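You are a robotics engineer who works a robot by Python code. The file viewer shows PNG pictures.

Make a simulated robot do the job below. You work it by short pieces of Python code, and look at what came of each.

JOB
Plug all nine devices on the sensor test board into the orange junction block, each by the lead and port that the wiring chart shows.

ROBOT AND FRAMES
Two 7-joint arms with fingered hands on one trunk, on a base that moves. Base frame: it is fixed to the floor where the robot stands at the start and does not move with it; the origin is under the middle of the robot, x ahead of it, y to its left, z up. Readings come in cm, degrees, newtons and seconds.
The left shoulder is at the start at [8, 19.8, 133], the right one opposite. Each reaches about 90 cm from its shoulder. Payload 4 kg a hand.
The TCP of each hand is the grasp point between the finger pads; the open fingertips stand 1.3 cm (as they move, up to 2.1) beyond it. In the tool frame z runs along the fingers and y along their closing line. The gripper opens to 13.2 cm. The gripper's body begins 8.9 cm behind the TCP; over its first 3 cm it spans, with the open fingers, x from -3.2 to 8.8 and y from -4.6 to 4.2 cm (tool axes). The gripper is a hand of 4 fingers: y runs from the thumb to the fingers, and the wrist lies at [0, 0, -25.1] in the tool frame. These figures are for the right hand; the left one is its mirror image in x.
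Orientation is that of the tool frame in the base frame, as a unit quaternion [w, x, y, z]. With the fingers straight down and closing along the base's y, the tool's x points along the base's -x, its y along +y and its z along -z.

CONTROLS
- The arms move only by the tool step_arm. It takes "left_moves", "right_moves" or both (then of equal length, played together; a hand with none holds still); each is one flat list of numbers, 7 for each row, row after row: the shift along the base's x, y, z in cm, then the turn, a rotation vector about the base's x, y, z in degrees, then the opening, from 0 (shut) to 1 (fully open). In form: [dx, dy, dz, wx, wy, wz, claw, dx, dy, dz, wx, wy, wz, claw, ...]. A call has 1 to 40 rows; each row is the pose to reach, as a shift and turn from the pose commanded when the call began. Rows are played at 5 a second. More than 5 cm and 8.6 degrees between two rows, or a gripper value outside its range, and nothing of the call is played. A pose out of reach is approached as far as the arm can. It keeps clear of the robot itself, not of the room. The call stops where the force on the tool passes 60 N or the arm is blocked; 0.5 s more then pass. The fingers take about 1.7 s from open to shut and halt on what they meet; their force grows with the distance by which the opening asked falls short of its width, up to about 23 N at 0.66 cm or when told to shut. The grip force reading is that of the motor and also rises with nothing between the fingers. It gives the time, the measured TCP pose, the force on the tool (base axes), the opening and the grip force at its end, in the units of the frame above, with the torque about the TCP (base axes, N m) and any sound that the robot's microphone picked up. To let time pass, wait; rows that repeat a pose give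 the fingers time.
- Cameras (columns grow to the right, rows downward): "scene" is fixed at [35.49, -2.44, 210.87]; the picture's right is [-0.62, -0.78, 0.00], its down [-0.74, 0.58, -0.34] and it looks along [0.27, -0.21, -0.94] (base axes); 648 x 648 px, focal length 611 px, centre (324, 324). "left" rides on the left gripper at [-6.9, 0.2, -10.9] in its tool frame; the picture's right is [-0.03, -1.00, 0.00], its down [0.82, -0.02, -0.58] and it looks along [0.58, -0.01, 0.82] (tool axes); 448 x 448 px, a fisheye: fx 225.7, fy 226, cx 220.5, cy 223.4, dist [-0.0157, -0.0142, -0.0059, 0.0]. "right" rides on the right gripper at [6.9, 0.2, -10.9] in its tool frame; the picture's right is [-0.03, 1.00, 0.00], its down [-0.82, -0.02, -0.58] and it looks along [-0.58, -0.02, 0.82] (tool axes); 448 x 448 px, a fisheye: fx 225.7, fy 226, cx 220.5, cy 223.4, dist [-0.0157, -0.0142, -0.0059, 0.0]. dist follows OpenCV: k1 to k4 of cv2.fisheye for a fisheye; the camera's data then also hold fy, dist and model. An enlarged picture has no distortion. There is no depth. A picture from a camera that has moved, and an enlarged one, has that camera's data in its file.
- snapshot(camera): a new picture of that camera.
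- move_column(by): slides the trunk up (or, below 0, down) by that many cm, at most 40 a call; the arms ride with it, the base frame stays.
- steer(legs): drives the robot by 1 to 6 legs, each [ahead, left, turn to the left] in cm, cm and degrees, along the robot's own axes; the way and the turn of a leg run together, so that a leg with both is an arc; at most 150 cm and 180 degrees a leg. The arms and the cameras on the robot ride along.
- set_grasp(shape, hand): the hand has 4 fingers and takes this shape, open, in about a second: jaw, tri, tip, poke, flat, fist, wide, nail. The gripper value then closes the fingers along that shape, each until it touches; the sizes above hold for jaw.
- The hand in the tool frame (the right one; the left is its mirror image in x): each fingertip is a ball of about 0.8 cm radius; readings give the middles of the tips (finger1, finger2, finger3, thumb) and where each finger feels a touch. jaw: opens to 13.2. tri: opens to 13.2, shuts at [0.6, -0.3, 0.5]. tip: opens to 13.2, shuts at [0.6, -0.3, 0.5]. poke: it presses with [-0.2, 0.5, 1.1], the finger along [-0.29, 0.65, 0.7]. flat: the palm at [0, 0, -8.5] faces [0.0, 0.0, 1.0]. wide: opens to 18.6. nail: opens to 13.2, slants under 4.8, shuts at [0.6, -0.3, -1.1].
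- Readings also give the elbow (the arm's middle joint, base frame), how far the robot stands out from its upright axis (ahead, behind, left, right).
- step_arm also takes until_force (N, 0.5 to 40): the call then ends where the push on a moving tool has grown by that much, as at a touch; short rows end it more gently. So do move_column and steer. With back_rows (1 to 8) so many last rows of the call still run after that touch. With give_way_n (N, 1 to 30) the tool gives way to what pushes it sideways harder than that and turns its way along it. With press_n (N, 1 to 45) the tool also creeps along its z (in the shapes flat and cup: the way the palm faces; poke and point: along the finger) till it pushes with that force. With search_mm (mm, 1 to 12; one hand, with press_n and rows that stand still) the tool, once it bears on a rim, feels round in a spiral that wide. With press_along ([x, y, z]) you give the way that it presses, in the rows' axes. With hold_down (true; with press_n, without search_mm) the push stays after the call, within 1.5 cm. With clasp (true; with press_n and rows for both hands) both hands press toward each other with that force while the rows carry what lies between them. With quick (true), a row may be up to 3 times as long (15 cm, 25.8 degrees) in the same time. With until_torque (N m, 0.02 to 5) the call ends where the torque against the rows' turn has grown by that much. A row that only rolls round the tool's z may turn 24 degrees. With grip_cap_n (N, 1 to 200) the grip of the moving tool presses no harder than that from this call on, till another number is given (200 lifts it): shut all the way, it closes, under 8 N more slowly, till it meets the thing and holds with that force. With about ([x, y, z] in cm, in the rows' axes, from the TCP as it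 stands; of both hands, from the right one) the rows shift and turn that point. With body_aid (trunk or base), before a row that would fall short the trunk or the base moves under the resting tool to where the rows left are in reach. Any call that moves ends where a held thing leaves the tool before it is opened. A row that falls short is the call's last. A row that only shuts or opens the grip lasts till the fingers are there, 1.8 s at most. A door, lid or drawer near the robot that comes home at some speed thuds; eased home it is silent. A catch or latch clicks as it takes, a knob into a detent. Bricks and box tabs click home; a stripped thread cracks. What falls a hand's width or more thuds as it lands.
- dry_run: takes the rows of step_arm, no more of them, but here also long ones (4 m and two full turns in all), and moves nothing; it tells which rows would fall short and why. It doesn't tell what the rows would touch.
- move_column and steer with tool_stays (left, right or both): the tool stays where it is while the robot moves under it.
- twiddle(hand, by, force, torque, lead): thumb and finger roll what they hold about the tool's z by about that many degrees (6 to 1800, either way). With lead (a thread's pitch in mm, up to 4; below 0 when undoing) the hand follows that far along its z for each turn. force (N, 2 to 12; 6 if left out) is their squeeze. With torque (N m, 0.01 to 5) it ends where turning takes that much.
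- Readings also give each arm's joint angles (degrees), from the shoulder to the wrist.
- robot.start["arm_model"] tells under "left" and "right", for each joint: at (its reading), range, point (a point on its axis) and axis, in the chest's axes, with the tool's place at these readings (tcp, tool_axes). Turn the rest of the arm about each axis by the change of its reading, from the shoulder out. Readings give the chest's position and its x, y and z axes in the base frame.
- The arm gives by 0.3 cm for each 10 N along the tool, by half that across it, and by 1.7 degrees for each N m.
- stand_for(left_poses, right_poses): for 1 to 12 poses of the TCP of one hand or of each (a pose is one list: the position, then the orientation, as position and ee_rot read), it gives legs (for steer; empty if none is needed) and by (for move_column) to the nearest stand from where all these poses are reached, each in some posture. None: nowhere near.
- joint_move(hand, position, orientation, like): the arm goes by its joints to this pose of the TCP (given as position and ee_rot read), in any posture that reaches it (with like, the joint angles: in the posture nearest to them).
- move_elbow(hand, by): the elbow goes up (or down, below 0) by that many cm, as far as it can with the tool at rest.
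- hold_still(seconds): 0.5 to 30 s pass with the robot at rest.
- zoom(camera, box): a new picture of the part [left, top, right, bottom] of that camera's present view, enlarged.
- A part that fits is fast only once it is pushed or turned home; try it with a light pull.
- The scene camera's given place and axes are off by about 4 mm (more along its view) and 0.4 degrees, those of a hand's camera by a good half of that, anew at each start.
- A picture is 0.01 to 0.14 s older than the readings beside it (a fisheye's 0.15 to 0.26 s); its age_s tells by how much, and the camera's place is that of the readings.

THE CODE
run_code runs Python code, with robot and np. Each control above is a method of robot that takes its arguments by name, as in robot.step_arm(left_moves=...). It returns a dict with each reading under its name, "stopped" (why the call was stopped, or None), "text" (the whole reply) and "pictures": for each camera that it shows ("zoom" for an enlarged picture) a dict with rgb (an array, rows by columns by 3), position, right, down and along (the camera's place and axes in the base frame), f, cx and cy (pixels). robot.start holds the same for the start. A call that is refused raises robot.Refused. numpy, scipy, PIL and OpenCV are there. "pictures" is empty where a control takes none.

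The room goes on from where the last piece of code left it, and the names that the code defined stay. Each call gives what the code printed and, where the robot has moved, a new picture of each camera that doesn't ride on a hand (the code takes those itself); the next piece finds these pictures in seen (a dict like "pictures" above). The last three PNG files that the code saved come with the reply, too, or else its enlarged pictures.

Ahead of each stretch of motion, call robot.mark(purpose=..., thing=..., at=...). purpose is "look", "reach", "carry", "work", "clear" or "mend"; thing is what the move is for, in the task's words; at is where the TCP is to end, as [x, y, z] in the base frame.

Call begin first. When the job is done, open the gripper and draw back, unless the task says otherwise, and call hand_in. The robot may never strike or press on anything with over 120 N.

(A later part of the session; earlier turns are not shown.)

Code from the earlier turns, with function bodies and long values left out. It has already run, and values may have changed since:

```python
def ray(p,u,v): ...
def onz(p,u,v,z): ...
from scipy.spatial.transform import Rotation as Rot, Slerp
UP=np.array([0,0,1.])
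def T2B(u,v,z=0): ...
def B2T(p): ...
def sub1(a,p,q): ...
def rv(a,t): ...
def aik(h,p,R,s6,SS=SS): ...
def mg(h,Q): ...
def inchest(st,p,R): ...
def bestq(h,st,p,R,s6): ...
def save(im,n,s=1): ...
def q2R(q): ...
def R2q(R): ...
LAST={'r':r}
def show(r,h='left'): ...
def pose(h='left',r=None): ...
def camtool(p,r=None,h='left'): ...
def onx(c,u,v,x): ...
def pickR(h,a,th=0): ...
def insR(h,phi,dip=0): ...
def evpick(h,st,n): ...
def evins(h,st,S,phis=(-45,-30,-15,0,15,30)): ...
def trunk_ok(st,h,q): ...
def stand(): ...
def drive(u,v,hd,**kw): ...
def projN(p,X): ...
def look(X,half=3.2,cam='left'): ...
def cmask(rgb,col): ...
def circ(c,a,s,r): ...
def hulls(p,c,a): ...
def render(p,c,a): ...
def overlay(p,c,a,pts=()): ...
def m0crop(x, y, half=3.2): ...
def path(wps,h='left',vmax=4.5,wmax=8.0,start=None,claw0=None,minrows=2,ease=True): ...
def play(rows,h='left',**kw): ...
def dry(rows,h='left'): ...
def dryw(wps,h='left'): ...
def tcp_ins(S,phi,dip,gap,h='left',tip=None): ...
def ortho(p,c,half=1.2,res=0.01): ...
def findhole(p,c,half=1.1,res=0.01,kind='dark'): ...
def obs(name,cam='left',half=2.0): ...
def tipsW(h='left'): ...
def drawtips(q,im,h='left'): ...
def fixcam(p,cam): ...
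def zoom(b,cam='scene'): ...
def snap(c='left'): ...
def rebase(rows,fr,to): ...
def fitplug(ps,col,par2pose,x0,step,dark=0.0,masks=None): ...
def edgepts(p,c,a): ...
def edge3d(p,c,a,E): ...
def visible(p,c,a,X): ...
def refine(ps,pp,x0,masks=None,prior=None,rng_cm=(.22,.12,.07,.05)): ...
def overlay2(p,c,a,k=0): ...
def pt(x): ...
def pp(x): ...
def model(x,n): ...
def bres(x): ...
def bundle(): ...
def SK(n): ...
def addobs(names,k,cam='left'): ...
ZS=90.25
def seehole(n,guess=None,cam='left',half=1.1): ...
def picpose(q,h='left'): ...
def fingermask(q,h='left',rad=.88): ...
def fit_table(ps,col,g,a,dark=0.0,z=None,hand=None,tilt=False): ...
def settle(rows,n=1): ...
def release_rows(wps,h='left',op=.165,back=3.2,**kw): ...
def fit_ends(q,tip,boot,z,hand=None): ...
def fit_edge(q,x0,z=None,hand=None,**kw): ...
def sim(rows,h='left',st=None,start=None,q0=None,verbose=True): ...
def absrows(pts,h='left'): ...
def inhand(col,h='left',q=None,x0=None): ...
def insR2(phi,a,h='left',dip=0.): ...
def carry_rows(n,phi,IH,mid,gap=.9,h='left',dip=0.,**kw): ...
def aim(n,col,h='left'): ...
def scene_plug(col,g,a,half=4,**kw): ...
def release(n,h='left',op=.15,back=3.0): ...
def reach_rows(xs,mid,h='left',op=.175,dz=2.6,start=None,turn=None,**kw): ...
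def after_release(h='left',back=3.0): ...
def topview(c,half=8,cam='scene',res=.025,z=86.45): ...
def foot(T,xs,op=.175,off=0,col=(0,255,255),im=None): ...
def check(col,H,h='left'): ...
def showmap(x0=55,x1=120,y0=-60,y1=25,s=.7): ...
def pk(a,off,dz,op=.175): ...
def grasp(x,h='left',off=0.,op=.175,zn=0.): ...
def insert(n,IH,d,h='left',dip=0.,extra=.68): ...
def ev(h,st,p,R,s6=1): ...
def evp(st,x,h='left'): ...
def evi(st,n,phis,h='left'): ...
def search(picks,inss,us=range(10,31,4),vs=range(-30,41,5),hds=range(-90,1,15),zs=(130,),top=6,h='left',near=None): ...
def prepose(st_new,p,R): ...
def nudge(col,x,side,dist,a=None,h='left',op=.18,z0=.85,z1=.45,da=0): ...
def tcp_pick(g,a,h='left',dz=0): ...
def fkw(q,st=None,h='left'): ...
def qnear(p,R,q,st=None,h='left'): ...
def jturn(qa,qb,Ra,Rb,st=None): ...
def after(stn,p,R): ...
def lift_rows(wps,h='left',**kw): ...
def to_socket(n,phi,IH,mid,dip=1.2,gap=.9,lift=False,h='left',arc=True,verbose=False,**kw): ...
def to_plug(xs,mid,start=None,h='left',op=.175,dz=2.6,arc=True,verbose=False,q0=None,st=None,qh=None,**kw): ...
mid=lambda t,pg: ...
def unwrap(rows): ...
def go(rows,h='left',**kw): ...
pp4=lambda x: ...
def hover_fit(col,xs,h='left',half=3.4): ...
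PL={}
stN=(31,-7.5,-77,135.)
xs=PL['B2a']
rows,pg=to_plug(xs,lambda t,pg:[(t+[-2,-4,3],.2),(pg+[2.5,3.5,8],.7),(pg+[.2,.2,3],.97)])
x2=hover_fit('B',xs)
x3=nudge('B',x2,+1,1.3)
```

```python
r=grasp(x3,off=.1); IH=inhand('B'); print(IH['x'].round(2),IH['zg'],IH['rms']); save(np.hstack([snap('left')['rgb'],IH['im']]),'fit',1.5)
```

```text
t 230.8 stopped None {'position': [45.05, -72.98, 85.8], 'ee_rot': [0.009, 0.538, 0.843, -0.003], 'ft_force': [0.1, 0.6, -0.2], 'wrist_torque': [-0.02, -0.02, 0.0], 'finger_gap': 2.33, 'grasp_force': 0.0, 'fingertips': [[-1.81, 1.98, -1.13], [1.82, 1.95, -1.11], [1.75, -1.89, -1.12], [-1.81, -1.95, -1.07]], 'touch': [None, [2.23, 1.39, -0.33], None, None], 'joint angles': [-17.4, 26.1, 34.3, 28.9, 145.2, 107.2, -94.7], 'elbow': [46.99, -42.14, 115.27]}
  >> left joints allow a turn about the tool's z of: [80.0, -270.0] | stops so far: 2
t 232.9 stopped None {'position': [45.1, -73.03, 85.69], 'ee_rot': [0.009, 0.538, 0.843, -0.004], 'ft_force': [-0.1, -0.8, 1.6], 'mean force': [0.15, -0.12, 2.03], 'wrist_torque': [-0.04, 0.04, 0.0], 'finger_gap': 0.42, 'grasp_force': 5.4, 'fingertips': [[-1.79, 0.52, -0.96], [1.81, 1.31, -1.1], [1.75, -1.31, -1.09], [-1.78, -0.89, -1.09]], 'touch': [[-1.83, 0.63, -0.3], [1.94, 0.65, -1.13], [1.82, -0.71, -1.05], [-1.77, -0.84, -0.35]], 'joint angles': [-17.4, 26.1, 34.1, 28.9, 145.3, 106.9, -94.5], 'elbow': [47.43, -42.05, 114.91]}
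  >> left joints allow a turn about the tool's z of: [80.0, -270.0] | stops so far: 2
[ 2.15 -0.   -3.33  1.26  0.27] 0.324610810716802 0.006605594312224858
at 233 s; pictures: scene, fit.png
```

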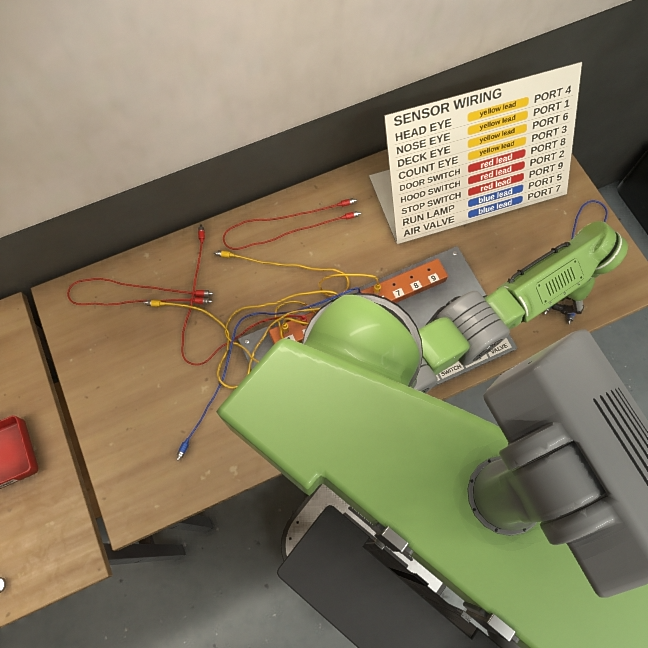

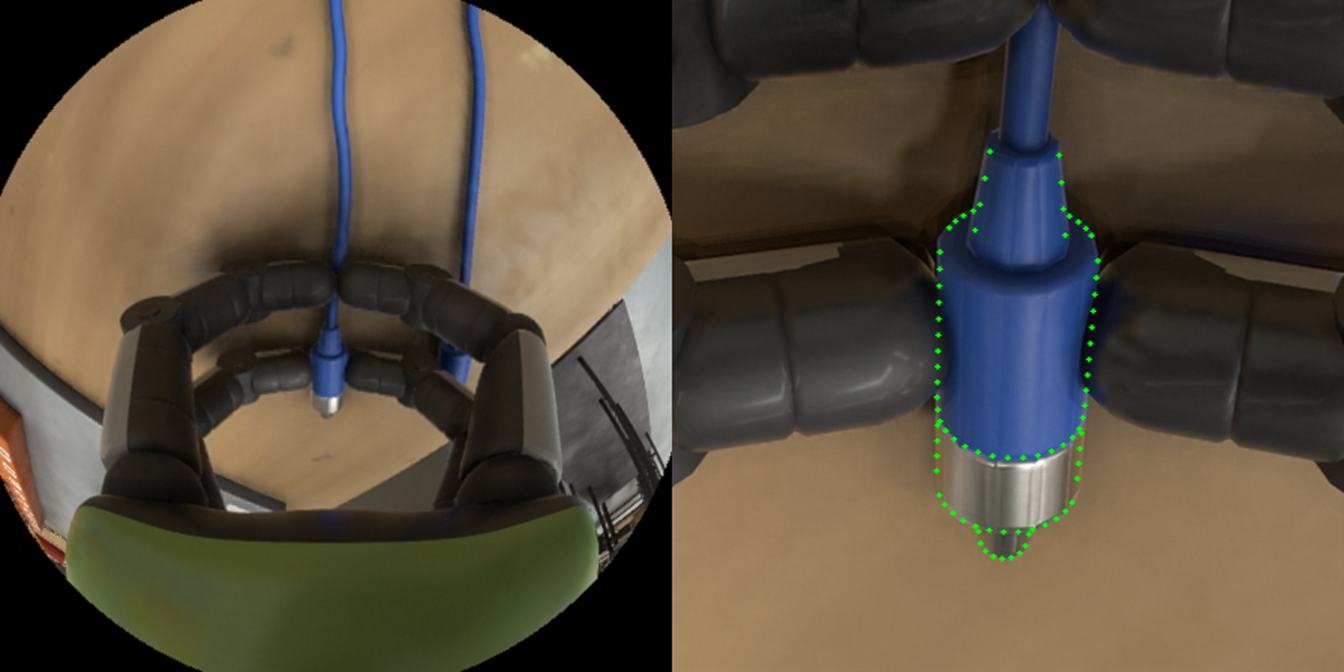

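```python
rows,p2=to_socket('P7',15,IH,lambda t,p2:[(t+T2B(2,1.5,8)-T2B(0,0,0),.12),(T2B(72,-51,100),.35),(T2B(81.5,-41,102.5),.55),(T2B(85,-31.5,103),.75),(p2+[1.0,-.5,5.8],.95)],lift=True,verbose=True,dip=1.6)
dry(unwrap(rows))
```

```text
sim n 21 wrist radius min 29.7 dist 40.4 59.9 margin 19.0 step 10.5 J2min -35.0 J6 108.0 138.0 end [-23. -28.  43.  65.  49. 126. -33.]
[ 61.2 -60.1] 86.3 wrist [ 61. -60.] 111.0 r 55.0 [-17.  29.  31.  30. 145. 108. -95.]
[ 61.2 -60.1] 87.1 wrist [ 61. -60.] 112.0 r 55.0 [-17.  28.  31.  32. 144. 110. -96.]
[ 61.2 -60.1] 88.3 wrist [ 61. -60.] 113.0 r 55.0 [-17.  28.  30.  36. 142. 114. -98.]
[ 61.7 -59.8] 90.1 wrist [ 60. -60.] 115.0 r 55.0 [-18.  28.  31.  38. 136. 119. -99.]
[ 63.  -58.8] 93.3 wrist [ 59. -60.] 118.0 r 55.0 [-20.  25.  39.  36. 125. 126. -99.]
[ 65.  -57.2] 95.7 wrist [ 58. -59.] 120.0 r 54.0 [ -20.   21.   45.   37.  115.  132. -100.]
[ 67.8 -54.8] 97.8 wrist [ 58. -57.] 121.0 r 52.0 [ -20.   15.   54.   35.  106.  135. -100.]
[ 70.8 -52.1] 99.5 wrist [ 59. -55.] 121.0 r 50.0 [ -19.   10.   60.   36.   98.  137. -101.]
[ 73.8 -49.3] 100.6 wrist [ 60. -53.] 121.0 r 48.0 [ -17.    4.   63.   41.   91.  138. -101.]
[ 76.9 -46.4] 101.5 wrist [ 61. -51.] 121.0 r 46.0 [ -15.   -2.   65.   46.   87.  136. -100.]
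[ 79.8 -43.3] 102.2 wrist [ 63. -48.] 120.0 r 44.0 [-13.  -9.  68.  50.  85. 131. -96.]
[ 82.1 -39.9] 102.6 wrist [ 63. -45.] 118.0 r 41.0 [-11. -15.  67.  57.  82. 127. -91.]
[ 83.9 -36.3] 102.8 wrist [ 64. -42.] 116.0 r 38.0 [ -9. -22.  64.  67.  80. 121. -85.]
[ 85.  -32.9] 103.0 wrist [ 63. -39.] 114.0 r 35.0 [ -8. -27.  61.  74.  78. 116. -77.]
[ 84.6 -30.9] 103.0 wrist [ 62. -37.] 112.0 r 33.0 [ -9. -31.  58.  77.  74. 113. -68.]
[ 82.6 -29.8] 102.7 wrist [ 59. -36.] 109.0 r 31.0 [-13. -34.  57.  77.  67. 115. -58.]
[ 80.1 -29.3] 102.2 wrist [ 56. -36.] 106.0 r 30.0 [-19. -35.  54.  76.  58. 120. -51.]
[ 78.6 -28.9] 100.3 wrist [ 55. -35.] 102.0 r 30.0 [-22. -32.  48.  74.  51. 124. -44.]
[ 78.2 -28.8] 97.3 wrist [ 54. -35.] 98.0 r 30.0 [-23. -29.  43.  69.  50. 125. -37.]
[ 78.  -28.8] 96.0 wrist [ 54. -35.] 97.0 r 30.0 [-23. -28.  43.  65.  49. 126. -33.]
[ 78.  -28.8] 96.0 wrist [ 54. -35.] 97.0 r 30.0 [-23. -28.  43.  65.  49. 126. -33.]
dry 21 every row is in reach
left fingertips at the last pose, as now bent (base frame): [[67.9, -46.0, 97.8], [67.7, -45.3, 94.2], [67.8, -47.9, 94.2], [67.8, -47.5, 97.8]]
at 233 s; pictures: scene
```

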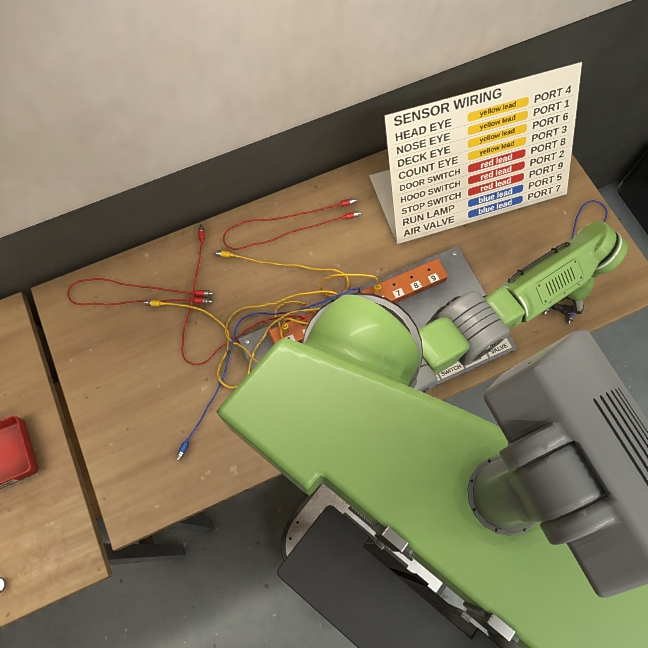

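```python
rows,p2=to_socket('P7',15,IH,lambda t,p2:[(t+T2B(2,1.5,8)-T2B(0,0,0),.12),(T2B(72,-51,99),.35),(T2B(81.5,-41.5,101),.55),(T2B(85,-32.5,101.3),.75),(p2+[1.0,-.7,4.8],.95)],lift=True,dip=1.6)
robot.mark(purpose='carry',thing='blue lead to port 7',at=p2.tolist())
r=go(rows); IH,H,d=aim('P7','B')
```

```text
sim n 21 wrist radius min 29.7 dist 42.0 59.9 margin 19.0 step 10.4 J2min -32.0 J6 108.0 138.0 end [-23. -28.  43.  65.  49. 126. -33.]
t 237.4 stopped None {'position': [68.86, -46.52, 95.89], 'ee_rot': [0.698, -0.013, 0.716, 0.0], 'ft_force': [0.4, 0.1, -0.4], 'wrist_torque': [-0.03, 0.01, -0.02], 'finger_gap': 0.36, 'grasp_force': 4.2, 'fingertips': [[-1.79, 0.52, -0.96], [1.81, 1.31, -1.1], [1.75, -1.31, -1.09], [-1.78, -0.89, -1.09]], 'touch': [None, [1.82, 0.74, -1.13], [1.82, -0.67, -1.13], None], 'joint angles': [-23.6, -33.5, 54.2, 56.5, 49.5, 126.3, -30.3], 'elbow': [49.36, -18.25, 106.93]}
  >> left joints allow a turn about the tool's z of: [160.0, -210.0] | stops so far: 2
inhand [ 2.13  0.01 -4.15  0.15  0.28] zg 0.32 rms 0.007 tilt [-0.097 -0.017 -0.995] hole-model [-0.01  0.09  0.04] 0.81 d [-0.12  0.07 -0.95]
at 237 s; pictures: scene, fit.png
```

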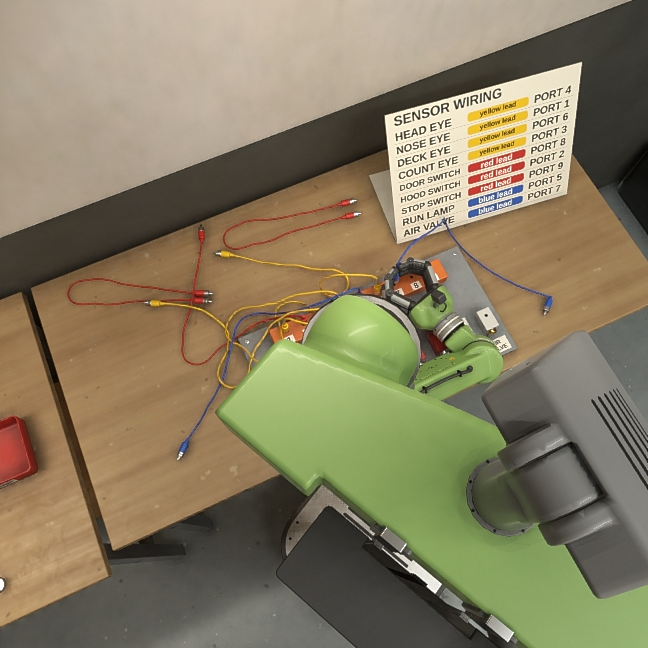

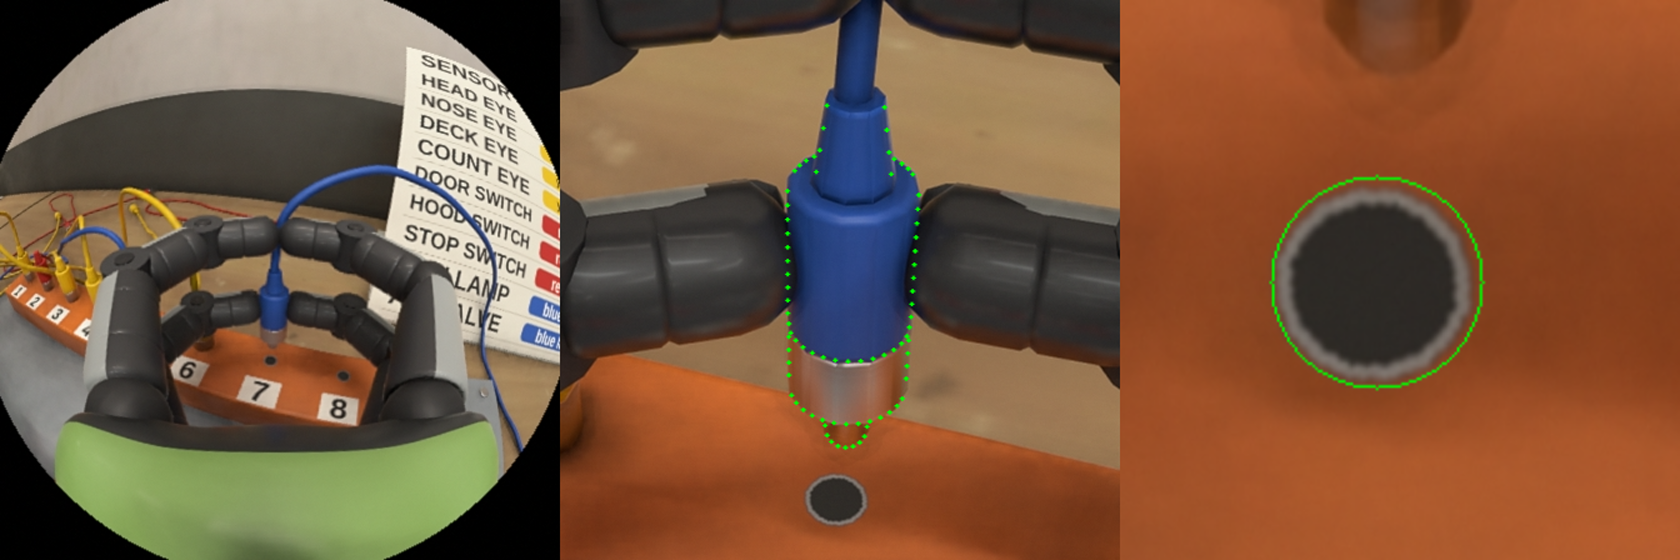

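```python
ok=insert('P7',IH,d,dip=1.5); print(ok); I=check('B',H); showmap(35,110,-90,-15,.7)
```

```text
t 239.9 stopped stopped in row 9 (left hand): the force on the tool changed by as much as was asked; the commanded pose now lies on the row's line, as far along as the tool got {'position': [68.72, -46.5, 94.53], 'ee_rot': [0.699, -0.009, 0.715, 0.004], 'ft_force': [1.1, 0.4, -0.6], 'wrist_torque': [0.04, 0.0, 0.03], 'finger_gap': 0.27, 'grasp_force': 10.0, 'fingertips': [[-1.77, 0.48, -0.91], [1.81, 1.31, -1.1], [1.73, -1.17, -1.14], [-1.9, -0.81, -1.13]], 'touch': [None, [1.88, 0.75, -1.0], [1.75, -0.55, -1.04], None], 'joint angles': [-23.7, -31.1, 51.9, 54.1, 49.8, 126.3, -28.4], 'elbow': [49.19, -18.85, 106.53]}
  >> left joints allow a turn about the tool's z of: [160.0, -210.0] | stops so far: 2 | stopped in row 9 (left hand): the force on the tool changed by as much as was asked; the commanded pose now lies on the row's line, as far along as the tool got
depth 0.42
t 242.1 stopped stopped in row 7 (left hand): the force on the tool changed by as much as was asked; the commanded pose now lies on the row's line, as far along as the tool got {'position': [68.64, -46.6, 93.7], 'ee_rot': [0.7, -0.009, 0.714, 0.002], 'ft_force': [0.9, 1.3, 3.4], 'wrist_torque': [0.05, 0.02, -0.01], 'finger_gap': 0.13, 'grasp_force': 22.6, 'fingertips': [[-1.85, 0.39, -1.14], [1.77, 1.18, -1.26], [1.77, -1.09, -1.17], [-1.9, -0.81, -1.13]], 'touch': [None, [2.01, 0.8, -1.1], [1.8, -0.67, -1.05], None], 'joint angles': [-23.9, -30.1, 50.7, 53.1, 49.9, 126.2, -27.2], 'elbow': [49.37, -19.18, 106.26]}
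  >> left joints allow a turn about the tool's z of: [160.0, -200.0] | heard: snap | stops so far: 2 | stopped in row 7 (left hand): the force on the tool changed by as much as was asked; the commanded pose now lies on the row's line, as far along as the tool got
depth 1.25
True
after [ 2.24  0.08 -0.45  1.63  0.55] tip-hole [ 0.21  0.07 -1.36] [-0.025  0.017 -1.   ]
at 242 s; pictures: scene, fit.png, map.png
```

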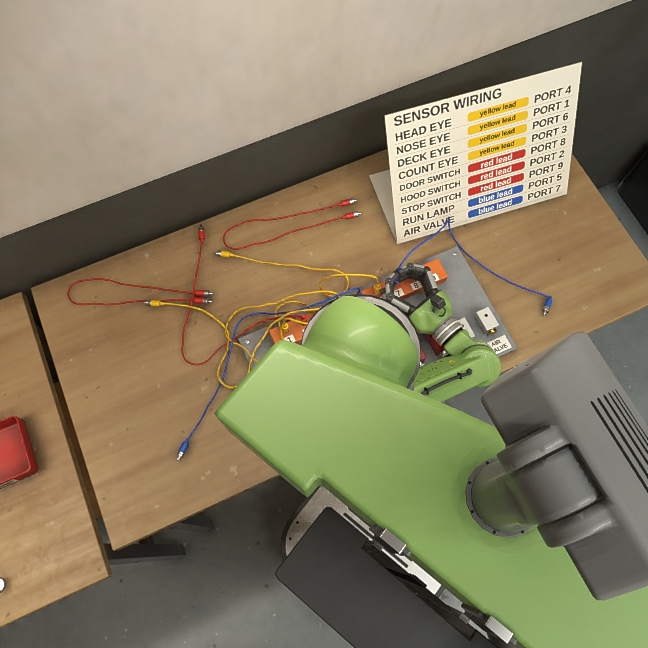

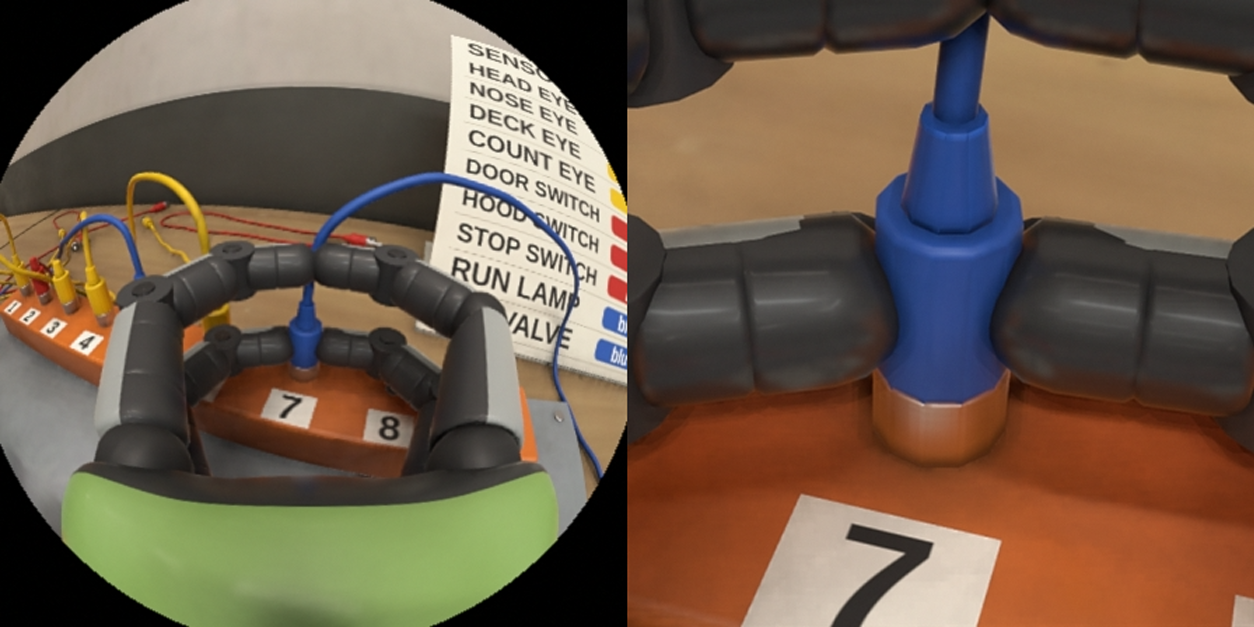

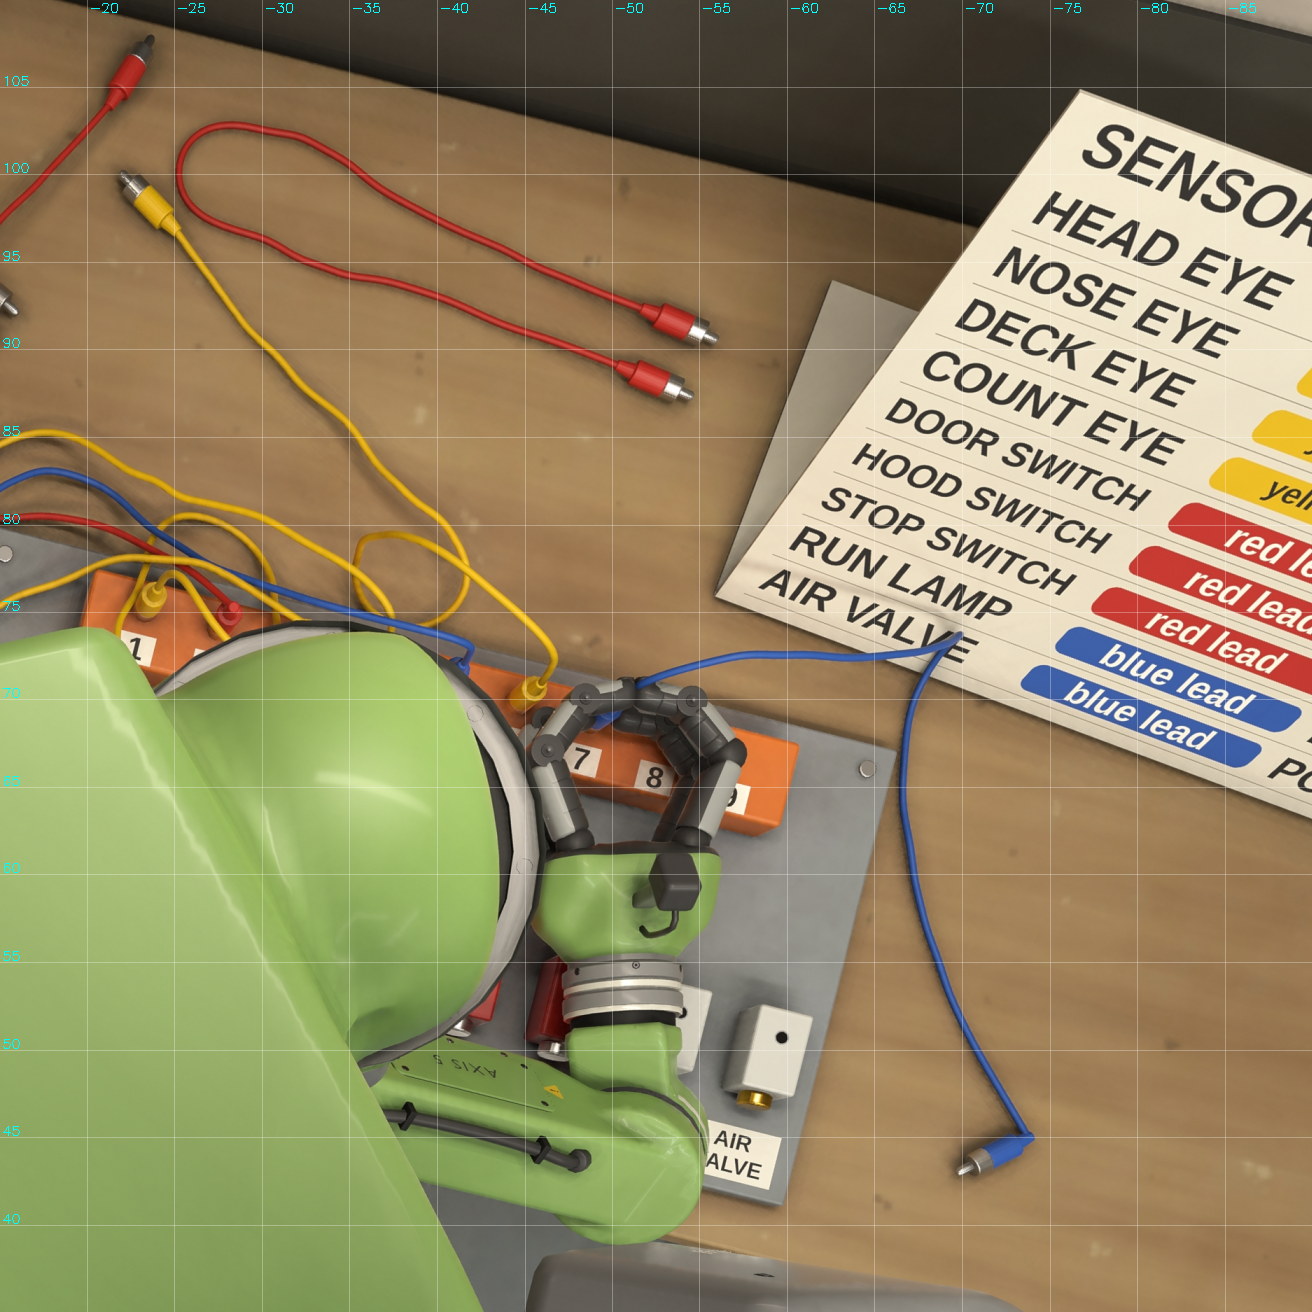

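```python
xs=PL['R3b']+[.1,.7,0]
s0=after_release()
mid=lambda t,pg:[(t+[0,0,6],.1),(T2B(80,-26.5,104.5),.35),(T2B(91,-25.5,100),.7),(pg+[-.3,.2,4],.96)]
rows,pg=to_plug(xs,mid,start=s0,verbose=True,claw0=.15); dry(unwrap(rebase(rows,s0,pose())))
s=snap('scene'); o,dd=ray(s,385,115)
for z in (110,115,120,125): X=onz(s,385,115,z); print(z,np.round(B2T(X[:2]),1))
print(np.round(B2T(onz(s,398,243,86)[:2]),1),np.round(B2T(onz(s,567,195,86)[:2]),1),np.round(B2T(onz(s,370,175,86)[:2]),1))
```

```text
sim n 17 wrist radius min 31.4 dist 41.5 55.2 margin 2.5 step 12.1 J2min -34.0 J6 120.0 162.0 end [ 39.  13.  45.  39. 138. 120. -25.]
[ 74.9 -29.6] 97.0 wrist [ 51. -37.] 99.0 r 31.0 [-29. -30.  55.  56.  45. 138. -41.]
[ 74.9 -29.6] 100.6 wrist [ 52. -39.] 105.0 r 34.0 [-27. -33.  66.  55.  42. 146. -52.]
[ 75.3 -29.2] 102.2 wrist [ 54. -41.] 109.0 r 35.0 [-24. -34.  74.  52.  42. 152. -58.]
[ 76.7 -28.2] 103.5 wrist [ 57. -41.] 112.0 r 36.0 [-19. -34.  80.  52.  43. 156. -63.]
[ 78.4 -27.1] 104.3 wrist [ 61. -41.] 116.0 r 37.0 [-13. -33.  82.  53.  45. 159. -68.]
[ 80.3 -26.4] 104.5 wrist [ 65. -41.] 118.0 r 38.0 [ -7. -30.  84.  51.  48. 162. -71.]
[ 82.3 -26.1] 104.2 wrist [ 69. -40.] 120.0 r 39.0 [ -1. -27.  86.  47.  57. 159. -67.]
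[ 84.6 -25.8] 103.4 wrist [ 74. -40.] 121.0 r 40.0 [  6. -22.  85.  44.  65. 157. -65.]
[ 87.  -25.6] 102.3 wrist [ 79. -39.] 122.0 r 42.0 [ 12. -16.  84.  40.  75. 153. -60.]
[ 89.4 -25.5] 101.0 wrist [ 83. -37.] 122.0 r 45.0 [ 18.  -9.  79.  37.  83. 152. -57.]
[ 91.6 -25.5] 99.6 wrist [ 88. -35.] 122.0 r 47.0 [ 23.  -3.  77.  33.  94. 147. -51.]
[ 94.  -25.6] 97.9 wrist [ 91. -33.] 122.0 r 48.0 [ 28.   3.  69.  35. 105. 143. -46.]
[ 96.3 -25.9] 95.6 wrist [ 95. -31.] 120.0 r 50.0 [ 33.   8.  60.  36. 116. 137. -39.]
[ 97.7 -26.2] 92.7 wrist [ 97. -28.] 118.0 r 51.0 [ 37.  12.  53.  37. 128. 130. -32.]
[ 98.  -26.3] 89.8 wrist [ 98. -27.] 115.0 r 51.0 [ 38.  13.  48.  38. 135. 123. -27.]
[ 98.1 -26.3] 88.4 wrist [ 98. -27.] 113.0 r 51.0 [ 39.  13.  45.  39. 138. 120. -25.]
[ 98.1 -26.3] 88.4 wrist [ 98. -27.] 113.0 r 51.0 [ 39.  13.  45.  39. 138. 120. -25.]
dry 17 every row is in reach
left fingertips at the last pose, as now bent (base frame): [[89.4, -47.2, 89.5], [87.2, -50.2, 89.6], [89.3, -51.0, 89.6], [90.5, -47.5, 89.5]]
110 [104.1 -39. ]
115 [100.7 -36.8]
120 [ 97.2 -34.6]
125 [ 93.8 -32.3]
[ 87.4 -36.5] [ 82.1 -78.5] [106.4 -38.7]
at 242 s; pictures: scene
```

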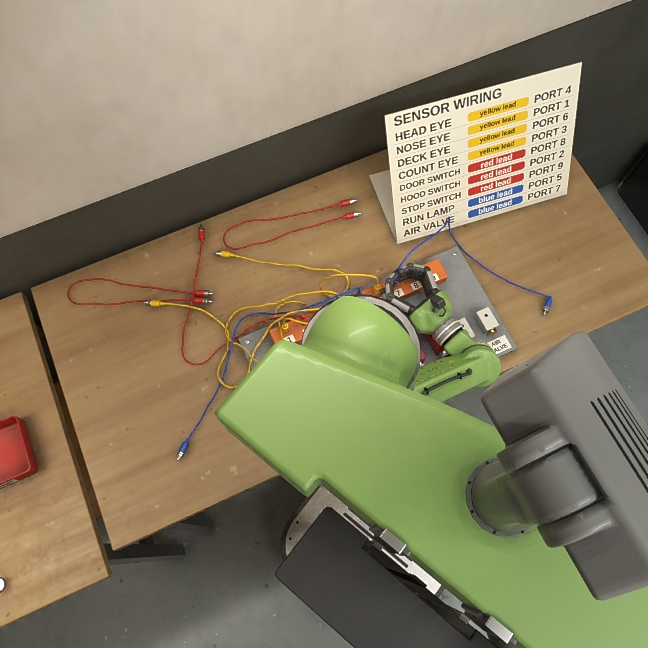

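```python
mid=lambda t,pg:[(t+[0,0,6],.08),(T2B(80,-26.5,104.5),.33),(T2B(91,-25.5,100),.7),(pg+[-.3,.2,4],.96)]
rows,pg=to_plug(xs,mid,start=s0,verbose=True,claw0=.15,arc=False); dry(unwrap(rebase(rows,s0,pose())))
```

```text
sim n 17 wrist radius min 30.8 dist 37.5 55.2 margin 21.1 step 10.1 J2min -40.0 J6 125.0 143.0 end [ 39.  16.  36.  48. 135. 125. -28.]
[ 74.9 -29.6] 96.9 wrist [ 51. -36.] 98.0 r 31.0 [-29. -32.  57.  54.  45. 136. -37.]
[ 74.9 -29.6] 100.9 wrist [ 51. -38.] 104.0 r 32.0 [-28. -36.  65.  59.  45. 141. -45.]
[ 75.6 -29. ] 102.6 wrist [ 53. -38.] 108.0 r 32.0 [-25. -38.  70.  62.  47. 143. -48.]
[ 77.3 -27.8] 103.8 wrist [ 56. -38.] 112.0 r 32.0 [-20. -40.  73.  66.  52. 142. -49.]
[ 79.3 -26.7] 104.4 wrist [ 59. -37.] 115.0 r 32.0 [-14. -38.  73.  71.  57. 142. -51.]
[ 81.2 -26.3] 104.4 wrist [ 63. -37.] 118.0 r 33.0 [ -8. -35.  72.  74.  63. 142. -52.]
[ 83.3 -25.9] 103.9 wrist [ 67. -36.] 120.0 r 34.0 [ -1. -32.  72.  73.  70. 142. -52.]
[ 85.5 -25.7] 103.0 wrist [ 71. -36.] 121.0 r 36.0 [  5. -28.  72.  70.  77. 141. -51.]
[ 87.8 -25.6] 101.9 wrist [ 76. -35.] 122.0 r 38.0 [ 12. -21.  69.  69.  84. 142. -51.]
[ 90.  -25.5] 100.6 wrist [ 80. -34.] 122.0 r 40.0 [ 18. -16.  67.  65.  91. 142. -50.]
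[ 92.1 -25.5] 99.3 wrist [ 84. -33.] 122.0 r 42.0 [ 23. -10.  66.  60.  99. 141. -47.]
[ 94.4 -25.7] 97.6 wrist [ 89. -31.] 121.0 r 45.0 [ 28.  -2.  59.  57. 107. 140. -45.]
[ 96.5 -25.9] 95.4 wrist [ 93. -30.] 120.0 r 48.0 [ 33.   6.  51.  54. 116. 138. -41.]
[ 97.7 -26.2] 92.6 wrist [ 96. -28.] 118.0 r 50.0 [ 37.  12.  44.  50. 126. 133. -35.]
[ 98.  -26.3] 89.7 wrist [ 98. -27.] 115.0 r 51.0 [ 38.  14.  40.  48. 133. 127. -30.]
[ 98.1 -26.3] 88.4 wrist [ 98. -27.] 113.0 r 51.0 [ 39.  16.  36.  48. 135. 125. -28.]
[ 98.1 -26.3] 88.4 wrist [ 98. -27.] 113.0 r 51.0 [ 39.  16.  36.  48. 135. 125. -28.]
dry 17 every row is in reach
left fingertips at the last pose, as now bent (base frame): [[89.4, -47.2, 89.5], [87.2, -50.2, 89.6], [89.3, -51.0, 89.6], [90.5, -47.5, 89.5]]
at 242 s; pictures: scene
```

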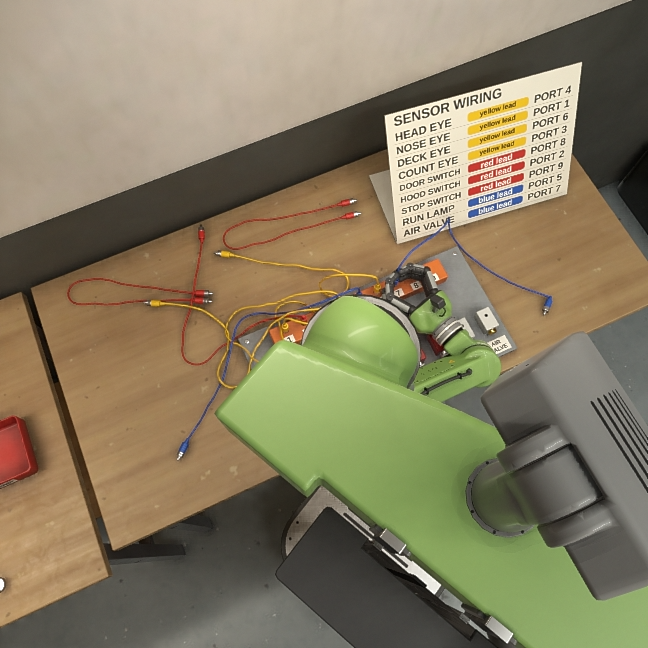

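```python
def blend(tn,R0,R1,k):
    sl=Slerp([0,1],Rot.from_matrix([R0,R1]))
    return lambda s:Slerp([0,1],Rot.from_matrix([sl(s).as_matrix(),tn(s)]))(float(k)).as_matrix()
def trace(rows,o,t,R):
    for a,b in zip(rows,o):
        Rr=Rot.from_rotvec(np.radians(a[3:6])).as_matrix()@R; p=t+a[:3]; w=p-25*Rr[:,2]
        print(np.round(B2T(p[:2]),1),p[2].round(1),'wrist',np.round(B2T(w[:2])),w[2].round(),'r',b[0].round(),b[4:].round())
def to_plug(xs,mid,start=None,h='left',op=.175,dz=2.6,arc=1,verbose=False,q0=None,st=None,qh=None,**kw):
    t,R=start or pose(h); st=st or stand(); qn=np.array(LAST['r'][h+'_joint angles'] if q0 is None else q0,float); qa=qnear(t,R,qn,st)
    pg,Rg=tcp_pick(xs[:2],xs[2],h,dz=dz); qb=ev(h,st,pg+[0,0,3],Rg)[1] if qh is None else qnear(pg+[0,0,3],Rg,np.array(qh,float),st)
    tn=jturn(qa,qb,R,Rg,st); tn=tn if arc==1 else blend(tn,R,Rg,arc)
    rows,pg=reach_rows(xs,mid,h,op=op,dz=dz,start=(t,R),turn=tn,**kw); o=sim(rows,h,st=st,start=(t,R),q0=qa)
    if verbose: trace(rows,o,t,R)
    return rows,pg
def to_socket(n,phi,IH,mid,dip=1.2,gap=.9,lift=False,h='left',arc=1,verbose=False,**kw):
    t,R=pose(h); R2=insR2(phi,IH['a'],h,dip); S=SK(n).copy(); S[2]=ZS; p2=S+gap*UP-R2@IH['tip']
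    qn=np.array(LAST['r'][h+'_joint angles']); q2=ev(h,stand(),p2,R2)[1]
    tn=jturn(qn,q2,R,R2); tn=tn if arc==1 else blend(tn,R,R2,arc)
    wps=[(np.array(p,float),tn(s)) for p,s in mid(t,p2)]+[(p2,R2)]
    rows=lift_rows(wps,h,**kw) if lift else path([(p,Rr,0) for p,Rr in wps],h,claw0=0,**kw)
    rows=settle(rows); o=sim(rows,h)
    if verbose: trace(rows,o,t,R)
    return rows,p2
mid=lambda t,pg:[(t+[0,0,5.5],.08),(T2B(80,-27,103.8),.33),(T2B(91,-25.5,100),.7),(pg+[-.3,.2,4],.96)]
r=release('P7')
rows,pg=to_plug(xs,mid,arc=.45)
robot.mark(purpose='reach',thing='red lead',at=pg.tolist())
r=go(rows); x2=hover_fit('R',xs)
```

```text
t 244.1 stopped None {'position': [65.67, -46.64, 94.9], 'ee_rot': [0.7, -0.008, 0.714, 0.001], 'ft_force': [-0.4, -0.3, 0.6], 'wrist_torque': [0.01, -0.02, 0.0], 'finger_gap': 2.06, 'grasp_force': 0.2, 'fingertips': [[-1.74, 1.76, -1.14], [1.84, 1.78, -1.05], [1.74, -1.75, -1.11], [-1.78, -1.79, -1.1]], 'joint angles': [-29.5, -30.5, 53.1, 52.5, 45.0, 135.6, -34.2], 'elbow': [48.78, -19.64, 106.89]}
  >> left joints allow a turn about the tool's z of: [160.0, -210.0] | stops so far: 2
sim n 17 wrist radius min 30.9 dist 39.9 55.2 margin 15.5 step 11.0 J2min -35.0 J6 125.0 148.0 end [ 39.  16.  36.  48. 135. 125. -28.]
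t 248.6 stopped None {'position': [89.0, -49.05, 88.3], 'ee_rot': [0.005, -0.554, 0.832, 0.008], 'ft_force': [0.6, -0.8, 0.5], 'wrist_torque': [-0.01, -0.01, 0.0], 'finger_gap': 2.22, 'grasp_force': 0.1, 'fingertips': [[-1.82, 2.02, -1.07], [1.81, 1.82, -1.04], [1.81, -1.94, -1.07], [-1.89, -1.98, -1.14]], 'joint angles': [39.1, 19.7, 23.8, 60.1, 131.2, 131.4, -32.8], 'elbow': [64.89, -30.72, 109.85]}
  >> left joints allow a turn about the tool's z of: [150.0, -200.0] | stops so far: 2
fit [  88.15  -51.19 -112.06] moved [-0.03 -0.33  0.38] rms 0.012
at 249 s; pictures: scene, fit.png
```

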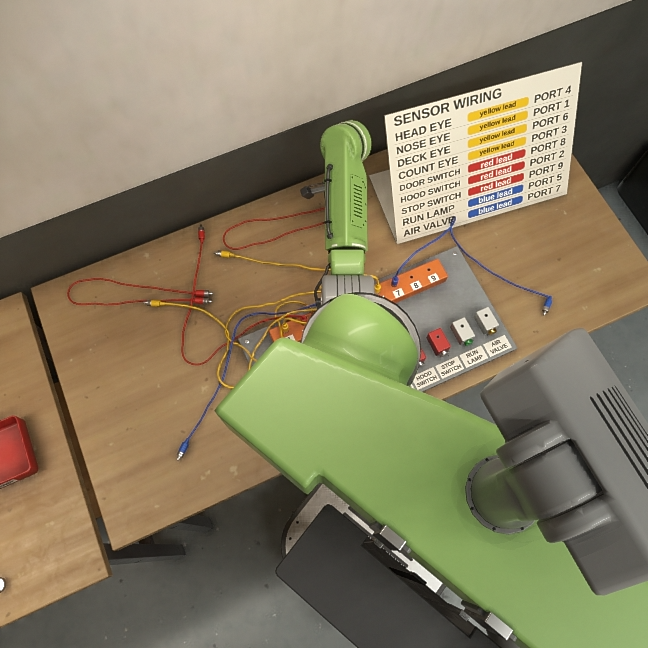

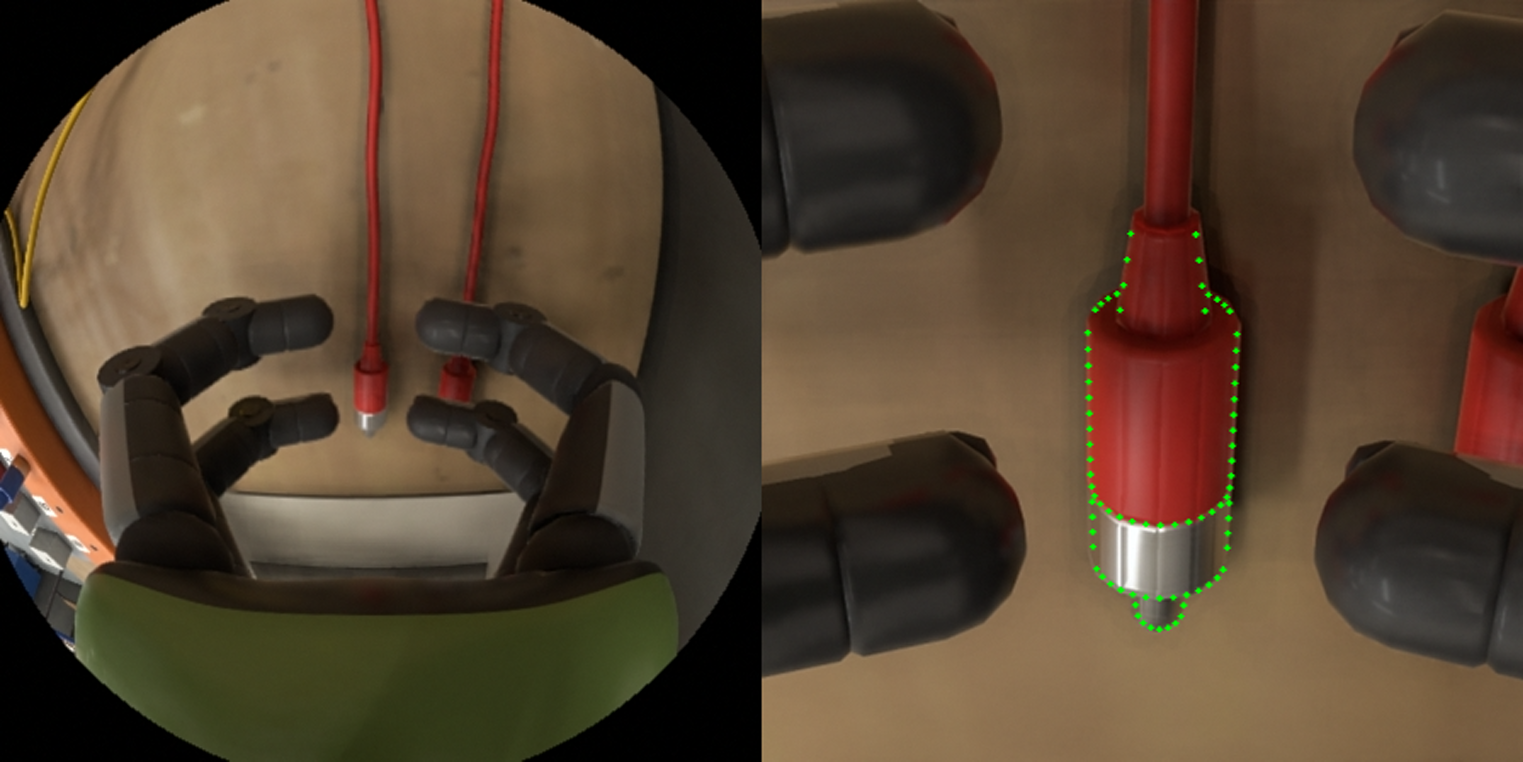

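```python
x3=nudge('R',x2,+1,1.4)
```

```text
t 250.2 stopped None {'position': [87.31, -48.61, 86.34], 'ee_rot': [0.007, -0.558, 0.83, 0.005], 'ft_force': [-0.1, -0.2, -0.6], 'wrist_torque': [0.0, 0.02, 0.0], 'finger_gap': 2.32, 'grasp_force': 0.0, 'fingertips': [[-1.82, 2.02, -1.07], [1.81, 1.82, -1.04], [1.69, -1.99, -1.02], [-1.89, -1.98, -1.14]], 'joint angles': [38.3, 15.9, 23.1, 63.6, 132.8, 128.9, -29.8], 'elbow': [63.08, -29.3, 108.36]}
  >> left joints allow a turn about the tool's z of: [150.0, -200.0] | stops so far: 2
after nudge [  87.15  -50.86 -116.16] [ 2.14 -0.7  -0.2 ] 0.01
at 250 s; pictures: scene, fit.png
```

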